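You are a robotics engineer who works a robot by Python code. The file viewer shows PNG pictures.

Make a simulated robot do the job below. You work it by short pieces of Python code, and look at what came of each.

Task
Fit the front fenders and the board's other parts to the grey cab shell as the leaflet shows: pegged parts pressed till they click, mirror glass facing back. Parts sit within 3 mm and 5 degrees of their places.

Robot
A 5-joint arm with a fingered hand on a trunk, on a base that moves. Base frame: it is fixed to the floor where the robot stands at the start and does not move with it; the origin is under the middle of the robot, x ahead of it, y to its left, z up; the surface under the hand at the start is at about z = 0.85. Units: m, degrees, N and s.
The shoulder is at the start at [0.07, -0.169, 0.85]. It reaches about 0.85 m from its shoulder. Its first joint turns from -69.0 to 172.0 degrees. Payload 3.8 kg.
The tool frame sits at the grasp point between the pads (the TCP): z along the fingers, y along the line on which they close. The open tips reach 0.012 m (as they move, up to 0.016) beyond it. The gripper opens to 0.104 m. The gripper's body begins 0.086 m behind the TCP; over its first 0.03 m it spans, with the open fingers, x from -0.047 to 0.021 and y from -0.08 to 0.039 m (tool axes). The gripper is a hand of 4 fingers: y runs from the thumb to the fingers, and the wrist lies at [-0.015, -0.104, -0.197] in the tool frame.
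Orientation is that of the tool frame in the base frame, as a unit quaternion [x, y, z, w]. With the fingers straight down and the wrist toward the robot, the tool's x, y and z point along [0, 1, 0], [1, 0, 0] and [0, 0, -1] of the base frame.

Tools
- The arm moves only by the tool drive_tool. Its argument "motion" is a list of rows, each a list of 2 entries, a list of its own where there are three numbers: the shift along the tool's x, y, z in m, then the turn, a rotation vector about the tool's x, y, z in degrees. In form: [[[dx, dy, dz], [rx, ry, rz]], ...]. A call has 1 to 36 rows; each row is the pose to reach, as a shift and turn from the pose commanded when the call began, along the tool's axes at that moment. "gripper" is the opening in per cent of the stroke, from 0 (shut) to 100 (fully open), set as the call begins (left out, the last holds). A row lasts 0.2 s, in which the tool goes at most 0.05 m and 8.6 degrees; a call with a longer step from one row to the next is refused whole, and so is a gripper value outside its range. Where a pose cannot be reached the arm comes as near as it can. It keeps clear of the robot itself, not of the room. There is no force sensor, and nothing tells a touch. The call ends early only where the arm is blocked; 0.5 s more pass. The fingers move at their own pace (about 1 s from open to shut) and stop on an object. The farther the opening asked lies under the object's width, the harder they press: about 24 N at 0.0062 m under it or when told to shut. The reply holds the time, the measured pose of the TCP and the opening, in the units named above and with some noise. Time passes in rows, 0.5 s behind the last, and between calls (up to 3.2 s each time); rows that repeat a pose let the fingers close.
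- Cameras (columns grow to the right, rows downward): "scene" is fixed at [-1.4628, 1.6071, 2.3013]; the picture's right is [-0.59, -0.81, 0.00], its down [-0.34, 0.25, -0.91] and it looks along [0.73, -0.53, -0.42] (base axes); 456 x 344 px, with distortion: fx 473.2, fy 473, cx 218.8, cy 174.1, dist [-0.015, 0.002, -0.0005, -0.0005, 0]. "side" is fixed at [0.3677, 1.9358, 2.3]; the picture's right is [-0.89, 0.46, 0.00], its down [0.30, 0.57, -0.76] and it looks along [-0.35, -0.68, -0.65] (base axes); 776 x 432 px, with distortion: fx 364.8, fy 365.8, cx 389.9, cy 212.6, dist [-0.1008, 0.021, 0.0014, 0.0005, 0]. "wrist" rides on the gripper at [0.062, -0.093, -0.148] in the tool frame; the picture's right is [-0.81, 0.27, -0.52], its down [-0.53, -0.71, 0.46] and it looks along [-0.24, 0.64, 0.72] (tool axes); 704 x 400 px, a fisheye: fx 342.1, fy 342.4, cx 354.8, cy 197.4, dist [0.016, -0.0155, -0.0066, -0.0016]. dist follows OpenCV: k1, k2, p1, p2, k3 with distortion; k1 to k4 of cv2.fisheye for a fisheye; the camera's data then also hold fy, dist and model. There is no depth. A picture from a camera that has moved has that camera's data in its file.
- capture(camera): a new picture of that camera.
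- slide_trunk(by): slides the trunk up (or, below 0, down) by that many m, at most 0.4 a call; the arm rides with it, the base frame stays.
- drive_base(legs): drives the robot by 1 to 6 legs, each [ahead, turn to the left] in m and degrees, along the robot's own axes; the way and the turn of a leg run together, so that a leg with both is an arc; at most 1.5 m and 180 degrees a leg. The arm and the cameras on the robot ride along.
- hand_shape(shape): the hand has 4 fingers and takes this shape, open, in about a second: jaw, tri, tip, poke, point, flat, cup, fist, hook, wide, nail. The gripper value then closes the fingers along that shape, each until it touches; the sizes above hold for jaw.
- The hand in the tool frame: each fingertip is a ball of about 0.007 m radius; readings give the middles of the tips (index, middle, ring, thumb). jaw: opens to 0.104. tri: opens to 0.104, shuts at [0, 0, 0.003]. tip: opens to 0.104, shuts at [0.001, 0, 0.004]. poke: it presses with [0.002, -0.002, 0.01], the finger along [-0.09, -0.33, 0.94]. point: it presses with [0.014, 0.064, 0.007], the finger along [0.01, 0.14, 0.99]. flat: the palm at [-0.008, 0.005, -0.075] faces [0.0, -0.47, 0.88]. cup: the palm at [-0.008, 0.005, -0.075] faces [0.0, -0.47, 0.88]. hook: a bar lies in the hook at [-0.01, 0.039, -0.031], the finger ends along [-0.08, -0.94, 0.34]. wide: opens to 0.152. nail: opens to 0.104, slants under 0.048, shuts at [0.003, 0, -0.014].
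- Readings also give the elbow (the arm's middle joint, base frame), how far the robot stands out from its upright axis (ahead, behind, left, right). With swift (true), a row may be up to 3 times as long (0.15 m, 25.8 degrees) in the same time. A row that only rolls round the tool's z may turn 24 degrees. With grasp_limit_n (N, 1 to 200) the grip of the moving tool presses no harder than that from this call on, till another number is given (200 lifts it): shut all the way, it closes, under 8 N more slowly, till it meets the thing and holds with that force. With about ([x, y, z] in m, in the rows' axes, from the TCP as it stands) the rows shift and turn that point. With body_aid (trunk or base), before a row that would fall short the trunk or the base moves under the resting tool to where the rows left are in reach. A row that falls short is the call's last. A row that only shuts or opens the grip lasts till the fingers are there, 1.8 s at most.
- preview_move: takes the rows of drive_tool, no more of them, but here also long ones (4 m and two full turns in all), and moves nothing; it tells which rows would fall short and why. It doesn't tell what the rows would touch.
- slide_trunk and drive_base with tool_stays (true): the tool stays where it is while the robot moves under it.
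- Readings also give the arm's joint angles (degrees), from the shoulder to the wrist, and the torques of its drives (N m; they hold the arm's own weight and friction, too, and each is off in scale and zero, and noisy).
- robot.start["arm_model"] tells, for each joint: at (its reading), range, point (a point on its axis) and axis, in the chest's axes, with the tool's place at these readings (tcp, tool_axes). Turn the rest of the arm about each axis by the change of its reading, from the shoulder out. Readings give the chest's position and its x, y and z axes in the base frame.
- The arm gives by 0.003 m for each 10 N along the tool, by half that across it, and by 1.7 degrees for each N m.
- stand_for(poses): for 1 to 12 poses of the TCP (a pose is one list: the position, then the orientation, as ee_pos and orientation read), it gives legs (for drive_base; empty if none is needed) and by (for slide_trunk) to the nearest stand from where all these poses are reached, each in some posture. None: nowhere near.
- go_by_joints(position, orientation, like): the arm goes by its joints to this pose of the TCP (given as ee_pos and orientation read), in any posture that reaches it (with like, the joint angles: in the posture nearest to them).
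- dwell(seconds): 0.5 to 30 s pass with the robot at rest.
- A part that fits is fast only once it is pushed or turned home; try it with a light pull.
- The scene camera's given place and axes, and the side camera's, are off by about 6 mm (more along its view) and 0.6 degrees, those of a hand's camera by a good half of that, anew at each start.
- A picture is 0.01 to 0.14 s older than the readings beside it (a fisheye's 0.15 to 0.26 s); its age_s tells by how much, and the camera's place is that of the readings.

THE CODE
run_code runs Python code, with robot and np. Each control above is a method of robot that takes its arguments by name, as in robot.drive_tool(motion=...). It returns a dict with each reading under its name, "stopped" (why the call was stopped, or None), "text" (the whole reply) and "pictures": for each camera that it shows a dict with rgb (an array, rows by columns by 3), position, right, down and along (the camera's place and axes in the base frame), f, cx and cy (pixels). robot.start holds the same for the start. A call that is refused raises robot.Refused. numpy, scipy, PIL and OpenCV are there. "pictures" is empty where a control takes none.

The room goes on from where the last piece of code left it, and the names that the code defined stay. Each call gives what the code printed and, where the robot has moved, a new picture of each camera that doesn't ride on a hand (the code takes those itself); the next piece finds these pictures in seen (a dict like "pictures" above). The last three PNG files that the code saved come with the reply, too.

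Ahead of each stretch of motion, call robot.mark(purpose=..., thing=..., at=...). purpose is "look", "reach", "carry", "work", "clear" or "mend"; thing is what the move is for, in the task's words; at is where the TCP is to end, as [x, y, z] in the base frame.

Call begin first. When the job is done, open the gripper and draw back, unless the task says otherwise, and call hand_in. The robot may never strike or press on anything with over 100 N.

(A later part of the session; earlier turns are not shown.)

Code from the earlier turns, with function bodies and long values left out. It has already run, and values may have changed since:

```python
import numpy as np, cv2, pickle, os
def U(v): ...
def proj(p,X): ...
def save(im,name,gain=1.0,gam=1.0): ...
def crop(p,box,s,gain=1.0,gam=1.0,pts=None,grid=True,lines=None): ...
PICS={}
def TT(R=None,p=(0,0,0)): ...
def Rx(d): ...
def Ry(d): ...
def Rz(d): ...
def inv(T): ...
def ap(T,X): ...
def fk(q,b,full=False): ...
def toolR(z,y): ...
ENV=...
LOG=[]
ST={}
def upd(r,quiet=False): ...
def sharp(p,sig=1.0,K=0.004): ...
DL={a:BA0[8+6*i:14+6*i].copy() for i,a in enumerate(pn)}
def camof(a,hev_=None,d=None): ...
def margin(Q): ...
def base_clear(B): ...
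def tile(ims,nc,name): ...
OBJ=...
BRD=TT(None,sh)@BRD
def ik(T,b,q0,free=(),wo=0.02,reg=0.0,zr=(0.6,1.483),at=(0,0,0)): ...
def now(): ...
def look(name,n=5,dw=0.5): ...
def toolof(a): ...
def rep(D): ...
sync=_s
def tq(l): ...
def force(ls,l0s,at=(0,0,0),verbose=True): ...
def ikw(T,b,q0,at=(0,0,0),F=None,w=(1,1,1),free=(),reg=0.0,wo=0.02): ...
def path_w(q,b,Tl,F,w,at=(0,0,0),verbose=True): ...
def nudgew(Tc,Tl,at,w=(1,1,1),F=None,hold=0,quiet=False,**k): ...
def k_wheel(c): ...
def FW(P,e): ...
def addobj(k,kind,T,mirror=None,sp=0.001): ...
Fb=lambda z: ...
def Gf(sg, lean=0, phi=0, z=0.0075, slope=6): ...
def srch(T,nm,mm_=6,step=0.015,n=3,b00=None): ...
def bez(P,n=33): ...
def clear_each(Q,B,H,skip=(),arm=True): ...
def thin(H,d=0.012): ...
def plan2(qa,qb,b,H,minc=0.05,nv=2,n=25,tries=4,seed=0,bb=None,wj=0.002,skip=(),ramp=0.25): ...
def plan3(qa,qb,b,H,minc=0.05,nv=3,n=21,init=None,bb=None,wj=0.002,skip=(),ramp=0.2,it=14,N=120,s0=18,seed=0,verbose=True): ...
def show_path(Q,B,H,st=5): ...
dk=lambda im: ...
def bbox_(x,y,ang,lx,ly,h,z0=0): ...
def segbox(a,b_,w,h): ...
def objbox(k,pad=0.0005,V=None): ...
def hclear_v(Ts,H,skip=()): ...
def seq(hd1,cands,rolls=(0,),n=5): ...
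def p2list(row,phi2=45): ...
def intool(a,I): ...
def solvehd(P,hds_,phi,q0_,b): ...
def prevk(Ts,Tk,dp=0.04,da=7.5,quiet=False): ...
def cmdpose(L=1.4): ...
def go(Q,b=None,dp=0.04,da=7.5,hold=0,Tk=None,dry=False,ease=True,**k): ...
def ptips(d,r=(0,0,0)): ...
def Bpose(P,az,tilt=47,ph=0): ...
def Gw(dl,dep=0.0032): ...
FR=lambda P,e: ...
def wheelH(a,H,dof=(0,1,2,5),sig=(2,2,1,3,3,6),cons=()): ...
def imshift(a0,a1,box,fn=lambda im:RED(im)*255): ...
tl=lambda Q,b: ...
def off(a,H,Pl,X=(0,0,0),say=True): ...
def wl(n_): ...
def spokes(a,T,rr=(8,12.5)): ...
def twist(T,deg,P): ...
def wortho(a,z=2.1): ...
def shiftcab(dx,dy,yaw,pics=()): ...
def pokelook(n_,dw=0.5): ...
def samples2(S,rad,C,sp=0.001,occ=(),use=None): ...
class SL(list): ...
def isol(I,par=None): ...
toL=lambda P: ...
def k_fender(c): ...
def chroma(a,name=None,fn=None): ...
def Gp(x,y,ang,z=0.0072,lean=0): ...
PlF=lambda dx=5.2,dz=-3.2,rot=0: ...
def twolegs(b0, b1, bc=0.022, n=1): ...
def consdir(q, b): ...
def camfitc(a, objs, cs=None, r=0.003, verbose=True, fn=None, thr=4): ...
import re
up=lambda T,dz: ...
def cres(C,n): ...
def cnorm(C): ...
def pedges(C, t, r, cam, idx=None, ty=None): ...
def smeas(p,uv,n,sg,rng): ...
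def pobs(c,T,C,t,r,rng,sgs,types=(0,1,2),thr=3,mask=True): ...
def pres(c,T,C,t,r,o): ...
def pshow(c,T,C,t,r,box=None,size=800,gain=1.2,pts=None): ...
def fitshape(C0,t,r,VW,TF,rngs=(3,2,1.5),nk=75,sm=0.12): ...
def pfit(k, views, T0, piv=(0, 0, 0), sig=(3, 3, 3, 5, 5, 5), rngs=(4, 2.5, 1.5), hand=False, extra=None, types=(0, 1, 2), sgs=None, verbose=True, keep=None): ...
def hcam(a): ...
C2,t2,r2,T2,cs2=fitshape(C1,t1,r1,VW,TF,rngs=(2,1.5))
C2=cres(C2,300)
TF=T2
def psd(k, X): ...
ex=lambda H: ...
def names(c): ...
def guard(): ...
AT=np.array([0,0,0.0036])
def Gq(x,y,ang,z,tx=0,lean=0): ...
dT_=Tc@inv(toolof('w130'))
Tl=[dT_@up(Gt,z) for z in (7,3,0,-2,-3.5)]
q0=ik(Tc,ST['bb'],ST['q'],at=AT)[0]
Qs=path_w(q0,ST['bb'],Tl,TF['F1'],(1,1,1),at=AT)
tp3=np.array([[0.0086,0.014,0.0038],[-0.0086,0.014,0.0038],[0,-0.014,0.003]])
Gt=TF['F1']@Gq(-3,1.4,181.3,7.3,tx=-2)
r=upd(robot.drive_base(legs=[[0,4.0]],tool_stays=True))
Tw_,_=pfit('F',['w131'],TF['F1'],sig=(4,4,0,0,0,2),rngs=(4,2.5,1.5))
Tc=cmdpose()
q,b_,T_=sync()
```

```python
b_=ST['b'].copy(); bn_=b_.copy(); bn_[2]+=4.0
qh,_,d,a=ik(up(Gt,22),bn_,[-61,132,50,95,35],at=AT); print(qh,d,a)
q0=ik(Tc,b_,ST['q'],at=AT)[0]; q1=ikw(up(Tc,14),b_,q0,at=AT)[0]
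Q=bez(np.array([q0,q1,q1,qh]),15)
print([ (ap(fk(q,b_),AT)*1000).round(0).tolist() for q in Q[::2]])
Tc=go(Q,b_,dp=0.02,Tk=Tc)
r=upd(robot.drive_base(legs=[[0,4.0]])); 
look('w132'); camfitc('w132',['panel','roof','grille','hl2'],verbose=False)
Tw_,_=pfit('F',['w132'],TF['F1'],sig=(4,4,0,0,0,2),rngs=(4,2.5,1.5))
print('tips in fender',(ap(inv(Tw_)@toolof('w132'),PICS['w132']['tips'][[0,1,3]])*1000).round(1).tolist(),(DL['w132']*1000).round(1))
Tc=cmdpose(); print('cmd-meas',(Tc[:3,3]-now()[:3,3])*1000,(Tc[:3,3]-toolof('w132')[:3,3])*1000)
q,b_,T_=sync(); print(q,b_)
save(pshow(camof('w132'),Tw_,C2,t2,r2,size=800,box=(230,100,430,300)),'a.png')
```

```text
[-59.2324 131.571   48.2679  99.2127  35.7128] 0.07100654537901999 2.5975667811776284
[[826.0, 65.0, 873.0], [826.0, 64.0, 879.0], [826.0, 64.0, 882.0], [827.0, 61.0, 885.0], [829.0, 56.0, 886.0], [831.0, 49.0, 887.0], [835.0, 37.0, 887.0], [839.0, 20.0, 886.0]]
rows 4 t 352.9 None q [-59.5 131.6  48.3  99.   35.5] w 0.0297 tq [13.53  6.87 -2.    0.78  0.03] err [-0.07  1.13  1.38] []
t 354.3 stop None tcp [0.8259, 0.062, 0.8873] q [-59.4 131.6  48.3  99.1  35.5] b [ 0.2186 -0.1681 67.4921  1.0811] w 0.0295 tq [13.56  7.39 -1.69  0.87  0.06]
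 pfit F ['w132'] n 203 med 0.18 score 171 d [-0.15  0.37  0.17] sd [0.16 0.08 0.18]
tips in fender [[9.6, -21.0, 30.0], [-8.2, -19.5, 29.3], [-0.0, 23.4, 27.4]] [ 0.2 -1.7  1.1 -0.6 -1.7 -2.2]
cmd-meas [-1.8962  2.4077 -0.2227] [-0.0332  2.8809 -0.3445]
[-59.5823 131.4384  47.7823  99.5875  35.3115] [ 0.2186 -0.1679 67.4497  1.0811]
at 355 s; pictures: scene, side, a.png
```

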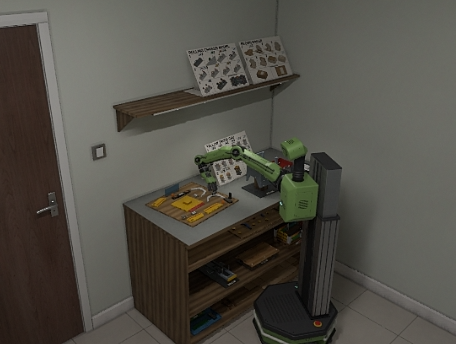

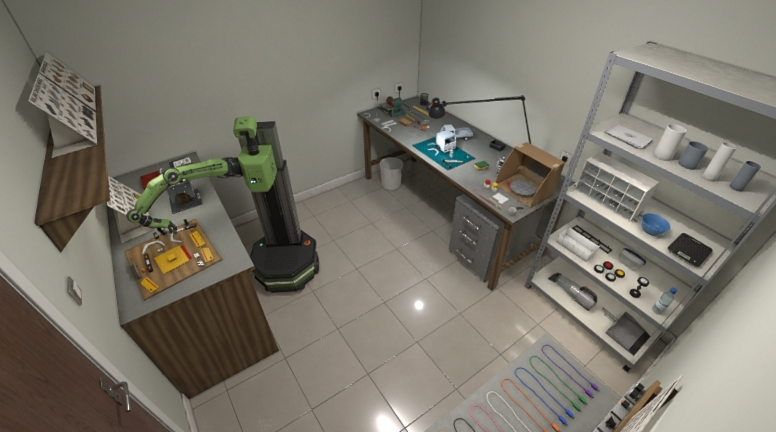

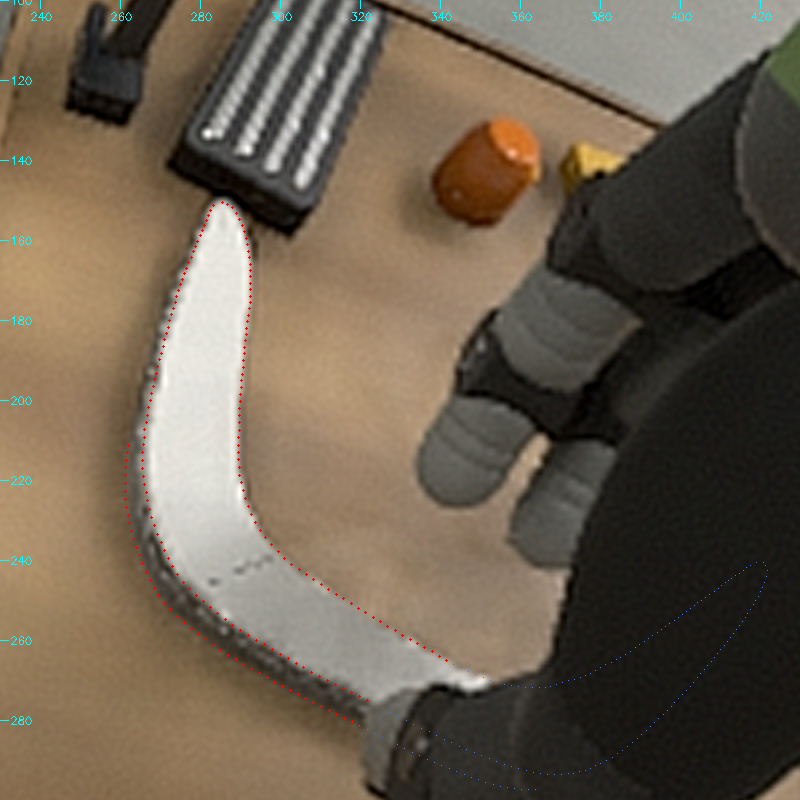

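```python
ST['bb']=ST['b'].copy(); TF['F1']=Tw_; OBJ['F1']['T']=Tw_.copy()
Gt=TF['F1']@Gq(-3,1.4,181.3,7.3,tx=-2)
dT_=TT(None,Tc[:3,3]-toolof('w132')[:3,3])
base_=LOG[-2:]
robot.mark(purpose='reach',thing='front fender (right)',at=[float(x) for x in Gt[:3,3]])
Tc=nudgew(Tc,[dT_@up(Gt,z) for z in (14,7,2,-1.5,-3.5)],AT,w=(1,1,1),F=TF['F1'])
look('w133'); camfitc('w133',['panel','roof','grille','hl2'],verbose=False)
Tw_,_=pfit('F',['w133'],TF['F1'],sig=(4,4,0,0,0,2),rngs=(4,2.5,1.5))
print('tips in fender',(ap(inv(Tw_)@toolof('w133'),PICS['w133']['tips'][[0,1,3]])*1000).round(1).tolist(),(DL['w133']*1000).round(1))
print('nominal tips z',((ap(toolof('w133'),tp3)[:,2]-0.8566)*1000).round(1),((ap(now(),tp3)[:,2]-0.8566)*1000).round(1),'cmd',((ap(Tc,tp3)[:,2]-0.8566)*1000).round(1))
force(LOG[-2:],base_,AT)
Hh,_=pfit('F',['w133'],inv(toolof('w133'))@Tw_,hand=True,sig=(4,4,4,1,1,5),rngs=(2.5,1.5))
save(pshow(camof('w133'),Tw_,C2,t2,r2,size=800,box=(230,100,430,300)),'a.png')
```

```text
end q [-61.2 131.9  50.3  94.4  34.3] mm 0.00 deg [-0.74 -0.1  -0.08]
nudge t 356.2 None w 0.0296 tq [ 8.07  6.13  0.23 -0.11 -0.1 ] []
 pfit F ['w133'] n 203 med 0.17 score 169 d [ 0.01 -0.06 -0.08] sd [0.14 0.06 0.16]
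tips in fender [[5.3, -19.8, 9.8], [-12.5, -18.2, 9.2], [-3.5, 23.2, 9.1]] [-0.2 -2.6  0.5 -0.9 -1.7 -0.2]
nominal tips z [9.7 9.7 9.5] [9.2 9.2 8.9] cmd [4.  3.9 3.4]
t 356.7 hand pushes (cab axes) [ -1.6   1.1 -13.3] res [-0.39  0.06 -0.31  0.07 -0.05]
 pfit F ['w133'] n 205 med 0.17 score 169 d [-0.12 -1.36 -1.81 -0.5  -0.24  0.15] sd [0.17 0.78 1.04 0.47 0.35 0.25]
at 357 s; pictures: scene, side, a.png
```

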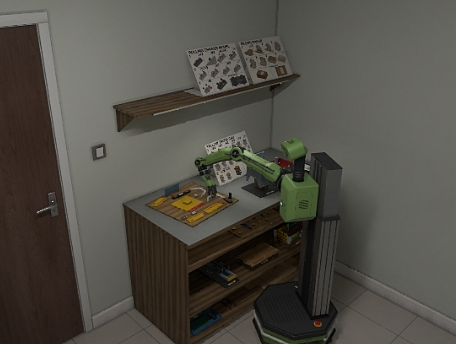

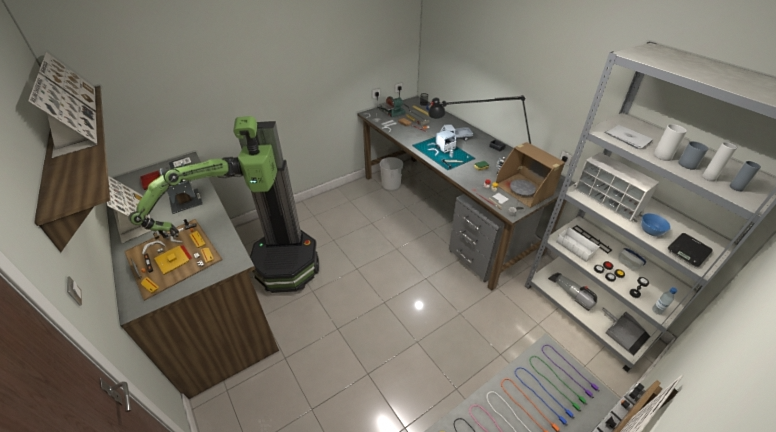

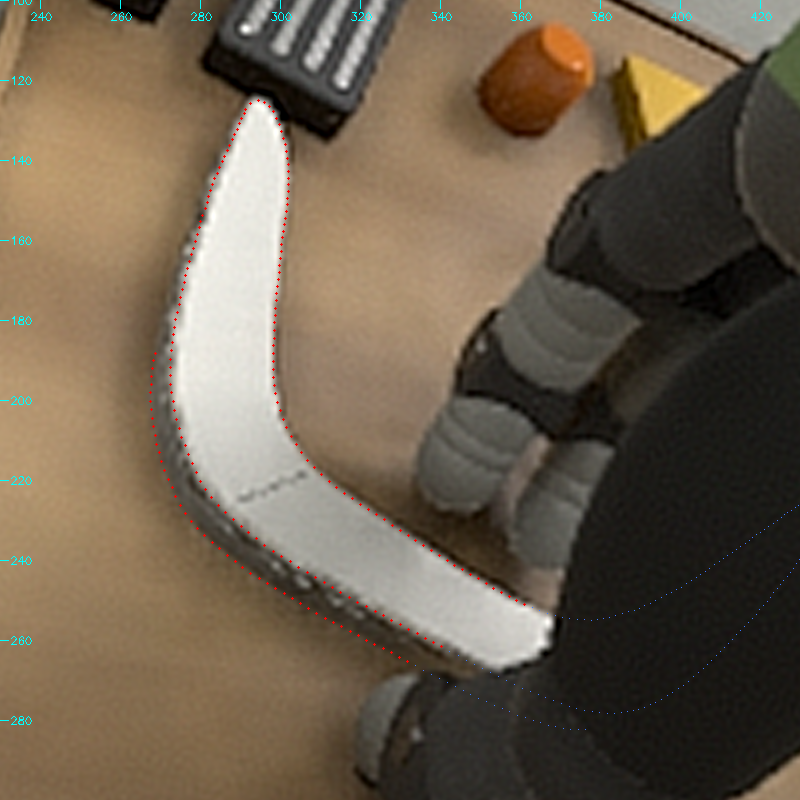

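```python
Tc=nudgew(Tc,[up(Tc,1.8)]*2,AT,F=TF['F1'],gripper=10.8,grasp_limit_n=200)
look('w134')
force(LOG[-2:],base_,AT)
print(ST['r']['gripper_width'],PICS['w134']['tips'][[0,1,3]]*1000,((ap(now(),tp3)[:,2]-0.8566)*1000).round(1))
H134,_=pfit('F',['w134'],inv(toolof('w133'))@Tw_,hand=True,sig=(4,4,1,1,1,5),rngs=(4,2.5,1.5))
print((ap(inv(H134),PICS['w134']['tips'][[0,1,3]])*1000).round(1).tolist())
save(pshow(hcam('w134'),H134,C2,t2,r2,size=800,box=(230,100,430,300)),'a.png')
```

```text
end q [-61.1 131.9  50.2  94.7  34.3] mm 0.00 deg [-0.1  -0.01 -0.01]
nudge t 357.6 None w 0.0137 tq [ 8.86  6.47  0.97  0.31 -0.12] []
t 358.3 hand pushes (cab axes) [-2.8  0.6 -9.8] res [ 0.02 -0.25 -0.03  0.04 -0.05]
0.012 [[  9.3  10.5   2.7]
 [ -8.6   9.2   3.5]
 [  1.5 -13.8   2. ]] [10.5 10.5 10. ]
 pfit F ['w134'] n 182 med 0.20 score 150 d [-1.14  1.2  -0.86  0.03 -1.11 -2.64] sd [0.22 0.7  0.96 0.48 0.58 0.25]
[[7.2, -8.6, 11.4], [-10.7, -8.5, 10.9], [-2.1, 15.2, 11.4]]
at 358 s; pictures: scene, side, a.png
```

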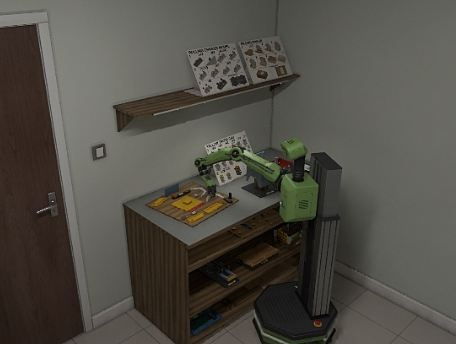

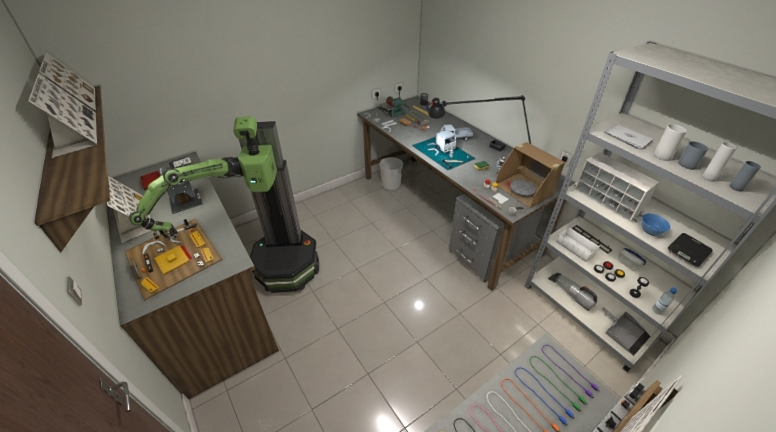

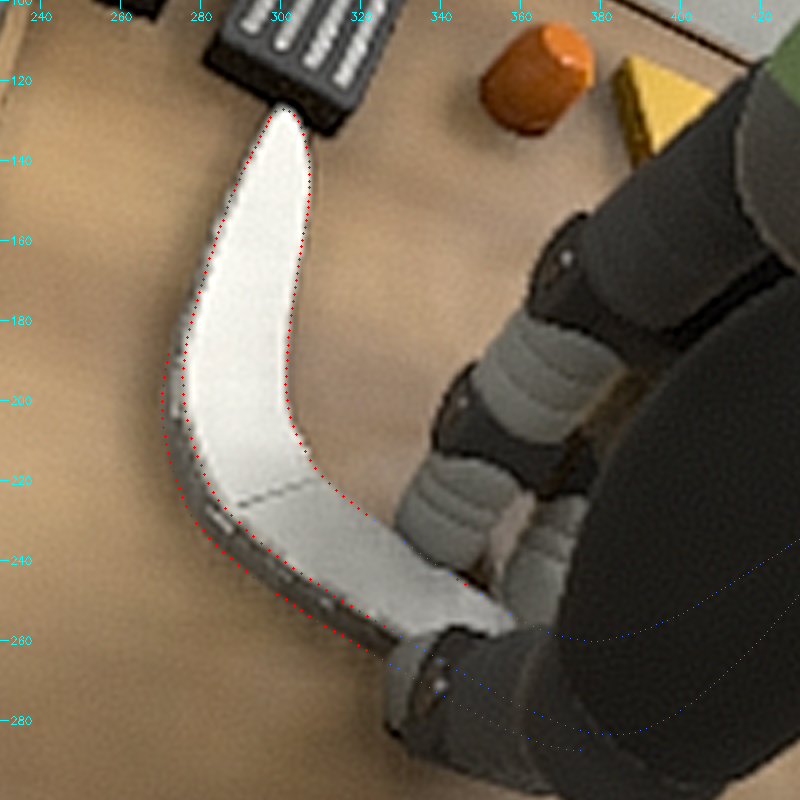

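```python
robot.mark(purpose='carry',thing='front fender (right)',at=[float(x) for x in PlF()[:3,3]])
Tc=nudgew(Tc,[up(Tc,3),up(Tc,7.5)],AT,F=TF['F1'])
look('w135',dw=0); r135=ST['r']
look('w136')
for r in (r135,ST['r']): print(r['t'],r['gripper_width'],np.array(r['fingertips'])[[0,1,3]].tolist())
print(imshift('w134','w135',(285,120,320,160)),imshift('w135','w136',(285,120,320,160)),imshift('w134','w136',(280,210,320,240)))
tile([crop(sharp(camof(a)),(250,100,400,300),4.4,1.3,0.85) for a in ('w134','w135','w136')],3,'a.png')
```

```text
end q [-60.5 131.9  49.6  96.   34.8] mm 0.00 deg [-0.4  -0.05 -0.04]
nudge t 359.2 None w 0.0117 tq [14.11  6.41 -1.78  0.85  0.09] []
359.2 0.0117 [[0.0093, 0.01, 0.0046], [-0.009, 0.0097, 0.0027], [0.0008, -0.0148, 0.0029]]
359.7 0.0097 [[0.0093, 0.01, 0.0046], [-0.0087, 0.0092, 0.0042], [0.0008, -0.0148, 0.0029]]
(array([-6. ,  4.6]), 0.97) (array([-1.8, -0.1]), 0.94) (array([-4.7,  3.2]), 0.99)
at 360 s; pictures: scene, side, a.png
```

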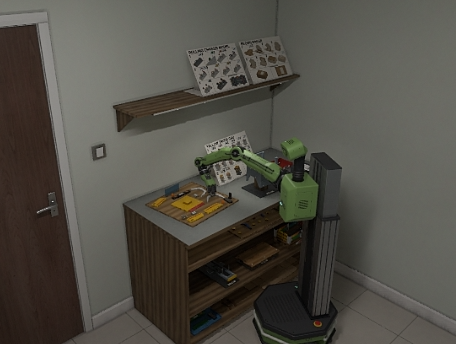

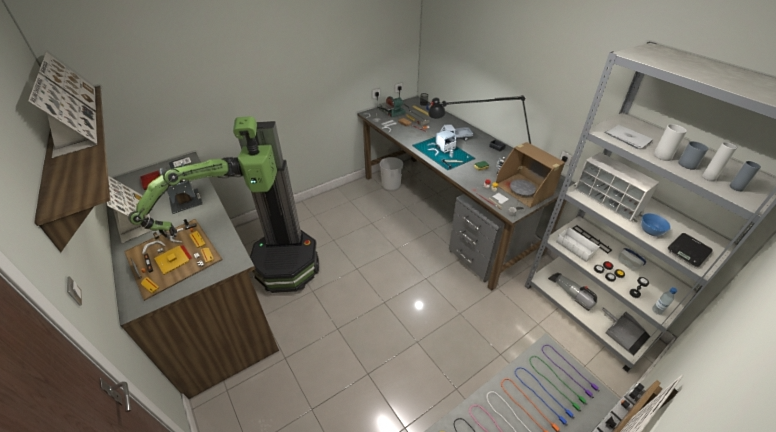

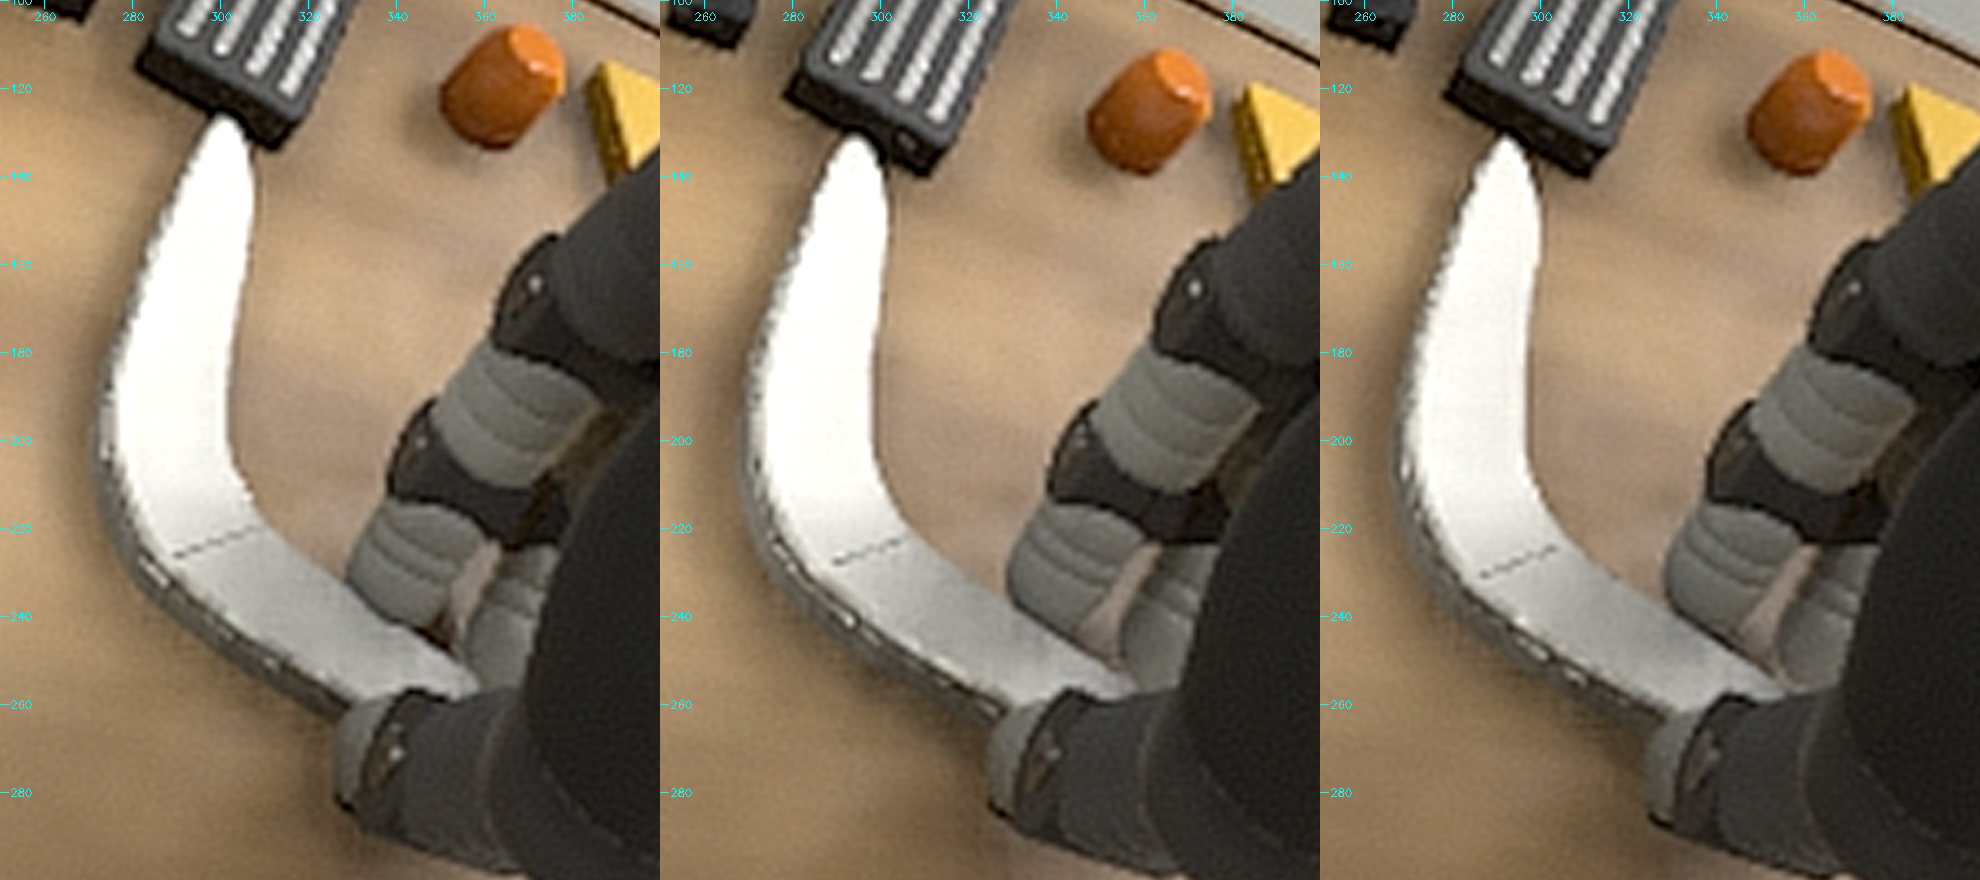

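```python
ims=[]
def ballim(a,i,r,h=32,s=10):
    c=hcam(a); t=PICS[a]['tips'][i]; u=proj(c,t)[0]; v=U(t-c['position']); e1=U(np.cross(v,[1,0,0])); e2=np.cross(v,e1); ang=np.linspace(0,2*np.pi,24,endpoint=False)
    P=np.r_[t+r*(np.cos(ang)[:,None]*e1+np.sin(ang)[:,None]*e2),[t],[t+[0,0,r]]]
    im=crop(sharp(c),(int(u[0])-h,int(u[1])-h,int(u[0])+h,int(u[1])+h),s,2.0,0.8,pts=P); cv2.putText(im,a+' '+PICS[a]['shape']+str((t*1000).round(0)),(30,44),0,0.6,(255,255,0),2); return im
op=[a for a in PICS if re.fullmatch(r'w\d+',a) and 'tips' in PICS[a] and -PICS[a]['tips'][3][1]>0.035]
print([(a,PICS[a]['shape'],round(-PICS[a]['tips'][3][1]*1000)) for a in op])
tile([ballim('w123',3,0.0083),ballim('w123',0,0.007),ballim('w10',3,0.0083),ballim('w10',0,0.007),ballim('w133',3,0.0083),ballim('w133',0,0.007)],3,'a.png')
```

```text
[('w11', 'tip', 60), ('w12', 'tip', 38), ('w13', 'tip', 38), ('w27', 'tip', 36), ('w28', 'tip', 36), ('w85', 'tip', 38), ('w86', 'tip', 38), ('w87', 'tip', 38), ('w88', 'tip', 38), ('w89', 'tri', 60), ('w123', 'tri', 60)]
at 360 s; pictures: a.png
```

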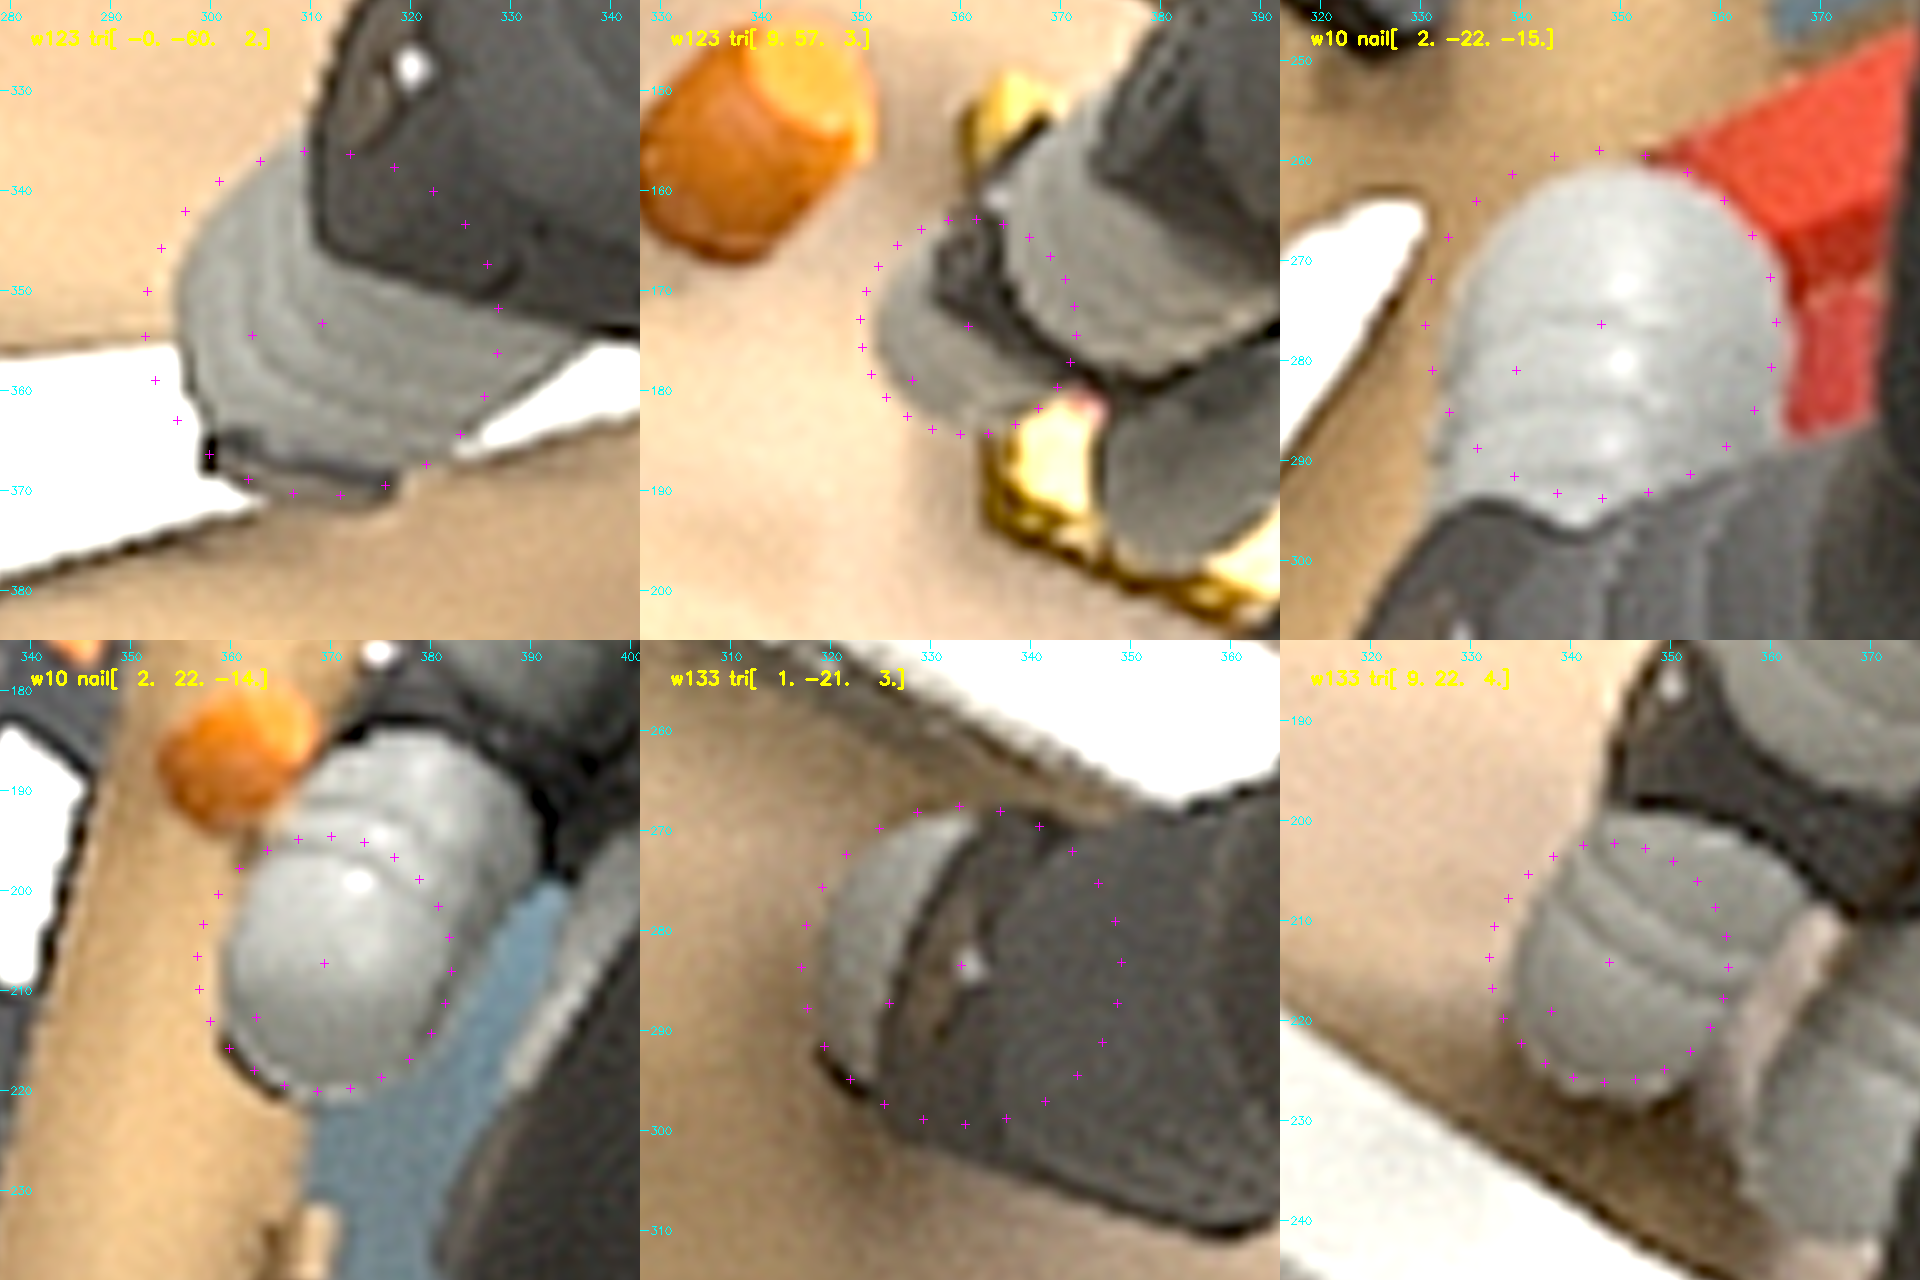

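```python
DL['w134']=DL['w133'].copy()
for a in ('w134','w136'): camfitc(a,['panel','roof','grille','hl2'],verbose=False); print(a,((ap(toolof(a),tp3)[:,2]-0.8566)*1000).round(1),(toolof(a)[:3,3]*1000).round(1))
Hs={}
Hs['w133'],_=pfit('F',['w133'],inv(toolof('w133'))@Tw_,hand=True,sig=(4,4,4,4,4,5),rngs=(2.5,1.5))
for a,p in (('w134','w133'),('w135','w134'),('w136','w135')):
    Hs[a],_=pfit('F',[a],Hs[p],hand=True,sig=(3,3,3,4,4,5),rngs=(6,4,2.5,1.5),piv=(0,0,0.007))
for a in Hs: print(a,(ap(inv(Hs[a]),tp3)*1000).round(1).tolist())
for a in ('w134','w136'):
    Tw,_=pfit('F',[a],toolof(a)@Hs[a],sig=(3,3,3,4,4,5),rngs=(2.5,1.5),verbose=False); print(a,'heights',((ap(Tw,np.array([[0,0,0],[0.03,0,0],[0.058,-0.062,0],[-0.064,-0.063,0]]))[:,2]-0.8566)*1000).round(1))
tile([crop(sharp(camof(a)),(300,205,380,295),8,1.6,0.85) for a in ('w126','w134','w136')],3,'a.png')
```

```text
w134 [8.8 8.9 8.5] [826.2  64.5 868.7]
w136 [14.3 14.3 13.4] [825.1  63.2 873.9]
 pfit F ['w133'] n 205 med 0.17 score 170 d [-0.15 -1.42 -1.91 -0.57 -0.34  0.23] sd [0.17 0.81 1.07 0.49 0.36 0.25]
 pfit F ['w134'] n 182 med 0.17 score 151 d [-1.15  1.94  0.08  0.33 -1.05 -2.79] sd [0.21 0.71 1.05 0.55 0.6  0.26]
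 pfit F ['w135'] n 174 med 0.18 score 147 d [0.39 1.46 0.08 3.23 0.49 1.38] sd [0.2  0.79 1.12 0.53 0.43 0.28]
 pfit F ['w136'] n 176 med 0.19 score 144 d [ 0.14  0.88 -0.07 -0.44  0.69  0.59] sd [0.21 0.84 1.07 0.55 0.48 0.29]
w133 [[5.0, -10.0, 11.5], [-12.2, -10.2, 11.6], [-4.0, 17.9, 11.6]]
w134 [[6.8, -11.6, 11.3], [-10.3, -12.7, 11.8], [-3.5, 15.8, 11.5]]
w135 [[6.1, -12.9, 12.0], [-11.1, -13.6, 12.4], [-3.6, 14.7, 10.5]]
w136 [[5.7, -13.9, 12.1], [-11.5, -14.4, 12.2], [-3.7, 13.8, 10.7]]
w134 heights [-2.9 -2.1 -0.8 -4.3]
w136 heights [2.5 2.7 1.4 0.6]
at 360 s; pictures: a.png
```

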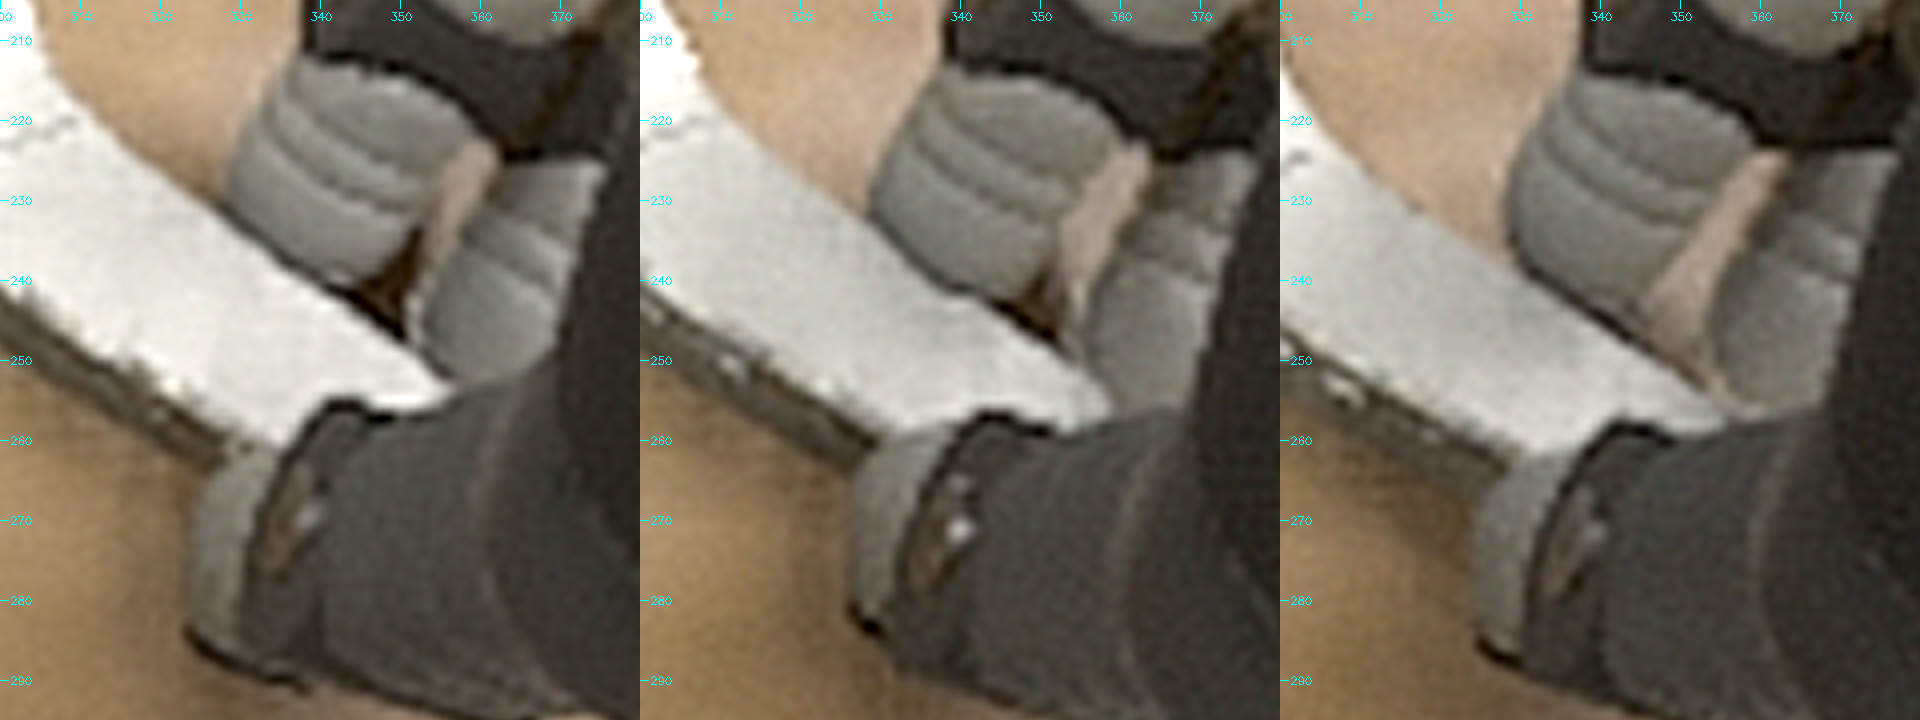

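```python
look('w137',dw=1.0)
r=ST['r']; print(r['t'],r['gripper_width'],np.array(r['fingertips'])[[0,1,3]].tolist())
print(imshift('w136','w137',(280,128,310,165)),imshift('w136','w137',(275,205,320,245)),imshift('w136','w137',(345,110,380,140)))
Hs['w137'],_=pfit('F',['w137'],Hs['w136'],hand=True,sig=(3,3,3,4,4,5),rngs=(4,2.5,1.5),piv=(0,0,0.007))
tile([crop(sharp(camof(a)),(250,100,400,300),4.4,1.3,0.85) for a in ('w136','w137')],2,'a.png')
```

```text
360.7 0.0116 [[0.0096, 0.0111, 0.0046], [-0.0093, 0.0121, 0.0043], [0.0009, -0.0144, 0.0012]]
(array([-2.3, -1.1]), 0.99) (array([-1.9,  0.1]), 0.99) (array([-0.1, -0. ]), 1.0)
 pfit F ['w137'] n 198 med 0.20 score 160 d [ 0.02 -2.64 -3.89 -2.16 -0.57  1.78] sd [0.2  0.82 1.12 0.52 0.46 0.29]
at 361 s; pictures: scene, side, a.png
```

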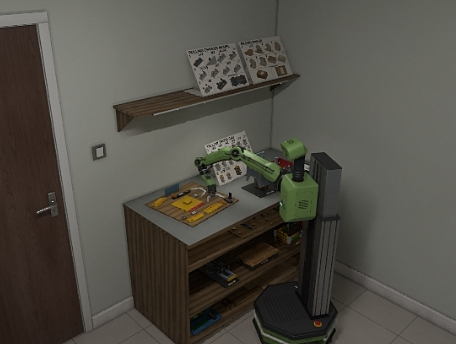

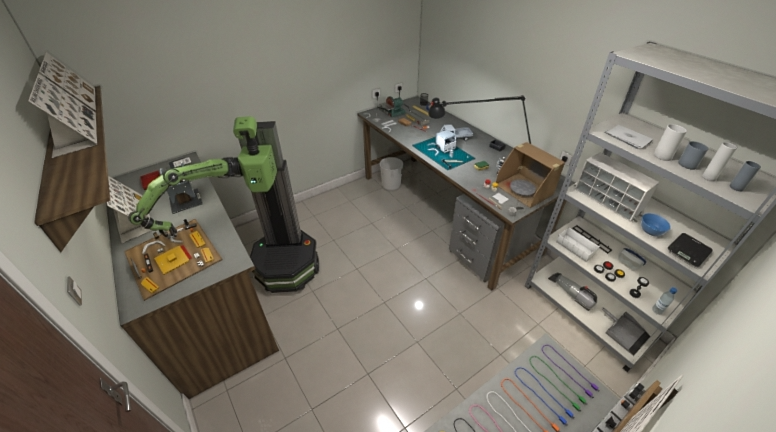

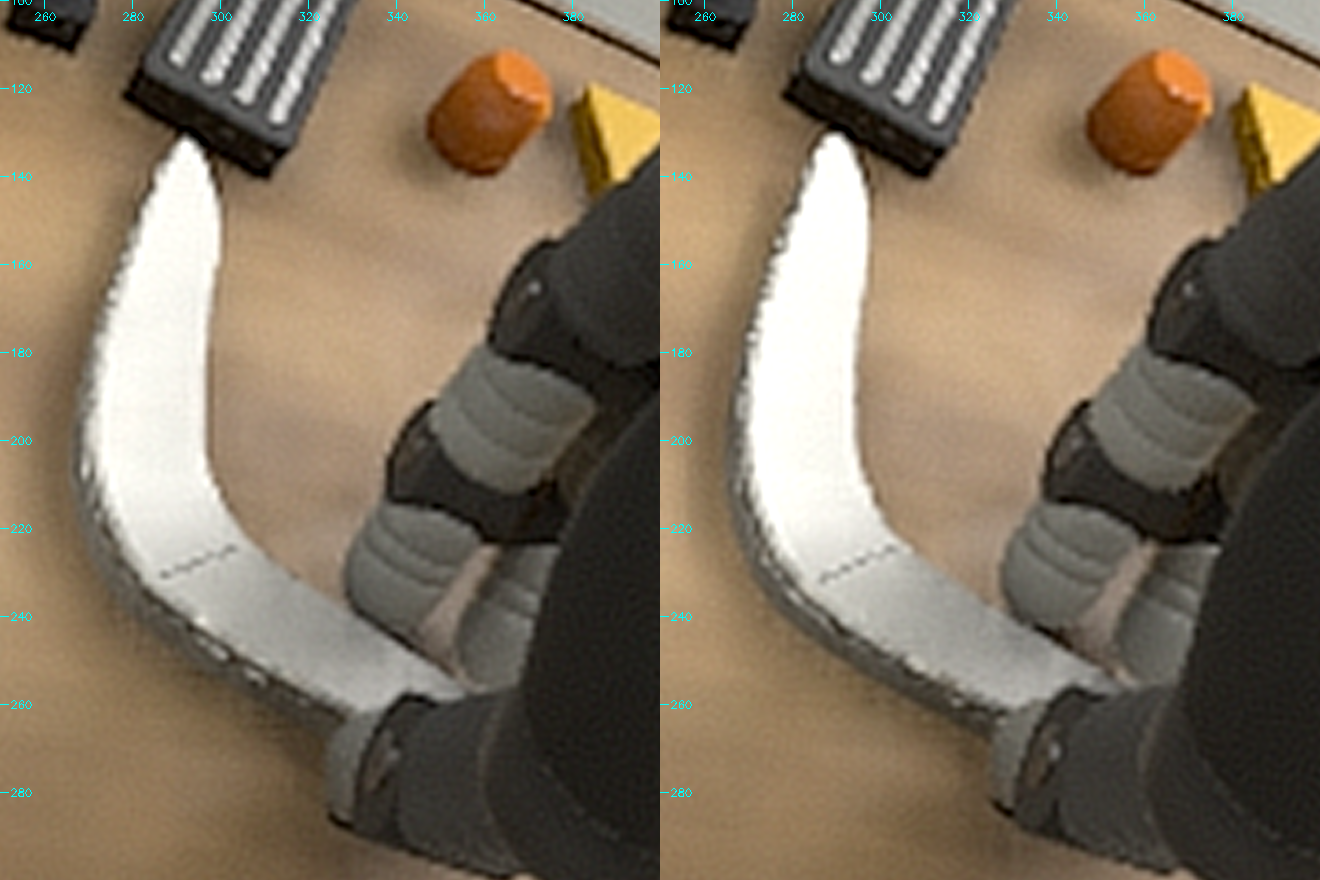

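```python
print([k for k in PICS['w137'] if k not in('rgb','mask','scene','_g')])
print(' '.join('%s:%s/%d'%(a[1:],PICS[a]['shape'][:3],round((PICS[a]['tips'][0][1]-PICS[a]['tips'][3][1])*1000)-15) for a in PICS if re.fullmatch(r'w\d+',a) and 'tips' in PICS[a]))
print(ENV['board'],BRD.round(3))
ims=[]
for a,box in (('w123',(130,40,330,240)),('w126',(250,20,400,170)),('w79',(300,0,500,200)),('w10',(0,150,200,350)),('w84',(150,0,400,250)),('w103',(350,150,600,400))):
    ims.append(crop(sharp(camof(a)),box,660.01/(box[2]-box[0]),1.3,0.85))
tile(ims,3,'a.png')
```

```text
['position', 'right', 'down', 'along', 'f', 'cx', 'cy', 'fy', 'dist', 'model', 'age_s', 'sd', 'r', 'tips', 'shape']
8:nai/29 9:nai/29 10:nai/29 11:tip/104 12:tip/60 13:tip/60 14:tip/31 15:tip/32 16:tip/31 17:tip/31 18:tip/31 19:tip/31 20:tip/31 21:tip/31 22:tip/47 23:tip/39 24:tip/5 25:tip/5 26:tip/5 27:tip/56 28:tip/56 29:tip/31 30:tip/33 31:tip/31 32:tip/31 33:tip/31 34:tip/31 35:tip/31 36:tip/31 37:tip/31 38:tip/31 39:tip/31 40:tip/31 41:tip/30 42:tip/30 43:tip/31 44:tip/31 45:tip/31 46:tip/31 47:tip/31 48:tip/32 49:tip/31 50:tip/39 51:tri/39 52:tri/14 53:tri/14 54:tri/13 55:tri/15 56:tri/15 57:tri/15 58:tri/15 59:tri/13 60:tri/13 61:tri/22 62:tri/22 63:tri/52 64:tri/31 65:tri/23 66:tri/25 67:tri/23 68:tri/20 69:tri/48 70:tri/48 71:tri/48 72:tri/48 73:tri/48 74:tri/28 75:tri/28 76:tri/27 77:tri/-9 78:tri/51 79:tip/27 80:tip/28 81:tip/28 82:tip/28 83:tip/8 84:tip/9 85:tip/60 86:tip/60 87:tip/60 88:tip/60 89:tri/103 90:tri/42 91:tri/15 92:tri/10 93:tri/22 94:tri/26 95:tri/30 96:tri/30 97:tri/30 98:tri/30 99:tri/43 100:tri/43 101:tri/33 102:tri/32 103:tri/33 104:tri/33 105:tri/33 106:tri/32 107:tri/32 108:tri/32 109:tri/32 110:tri/32 111:tri/37 112:tri/33 113:tri/37 114:tri/37 115:tri/32 116:tri/32 117:tri/41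 118:pok/-12 119:pok/-12 120:pok/-14 121:pok/-14 122:pok/-11 123:tri/101 124:tri/27 125:tri/27 126:tri/11 127:tri/2 128:tri/2 129:tri/2 130:tri/30 131:tri/30 132:tri/30 133:tri/28 134:tri/9 135:tri/10 136:tri/10 137:tri/11
(array([[ 0.9673,  0.2538,  0.    , -0.8544],
       [-0.2538,  0.9673,  0.    ,  0.0151],
       [ 0.    ,  0.    ,  1.    , -0.8526],
       [ 0.    ,  0.    ,  0.    ,  1.    ]]), array([0.21 , 0.218, 0.004])) [[ 0.967 -0.254  0.     0.684]
 [ 0.254  0.967  0.    -0.058]
 [ 0.     0.     1.     0.857]
 [ 0.     0.     0.     1.   ]]
at 361 s; pictures: a.png
```

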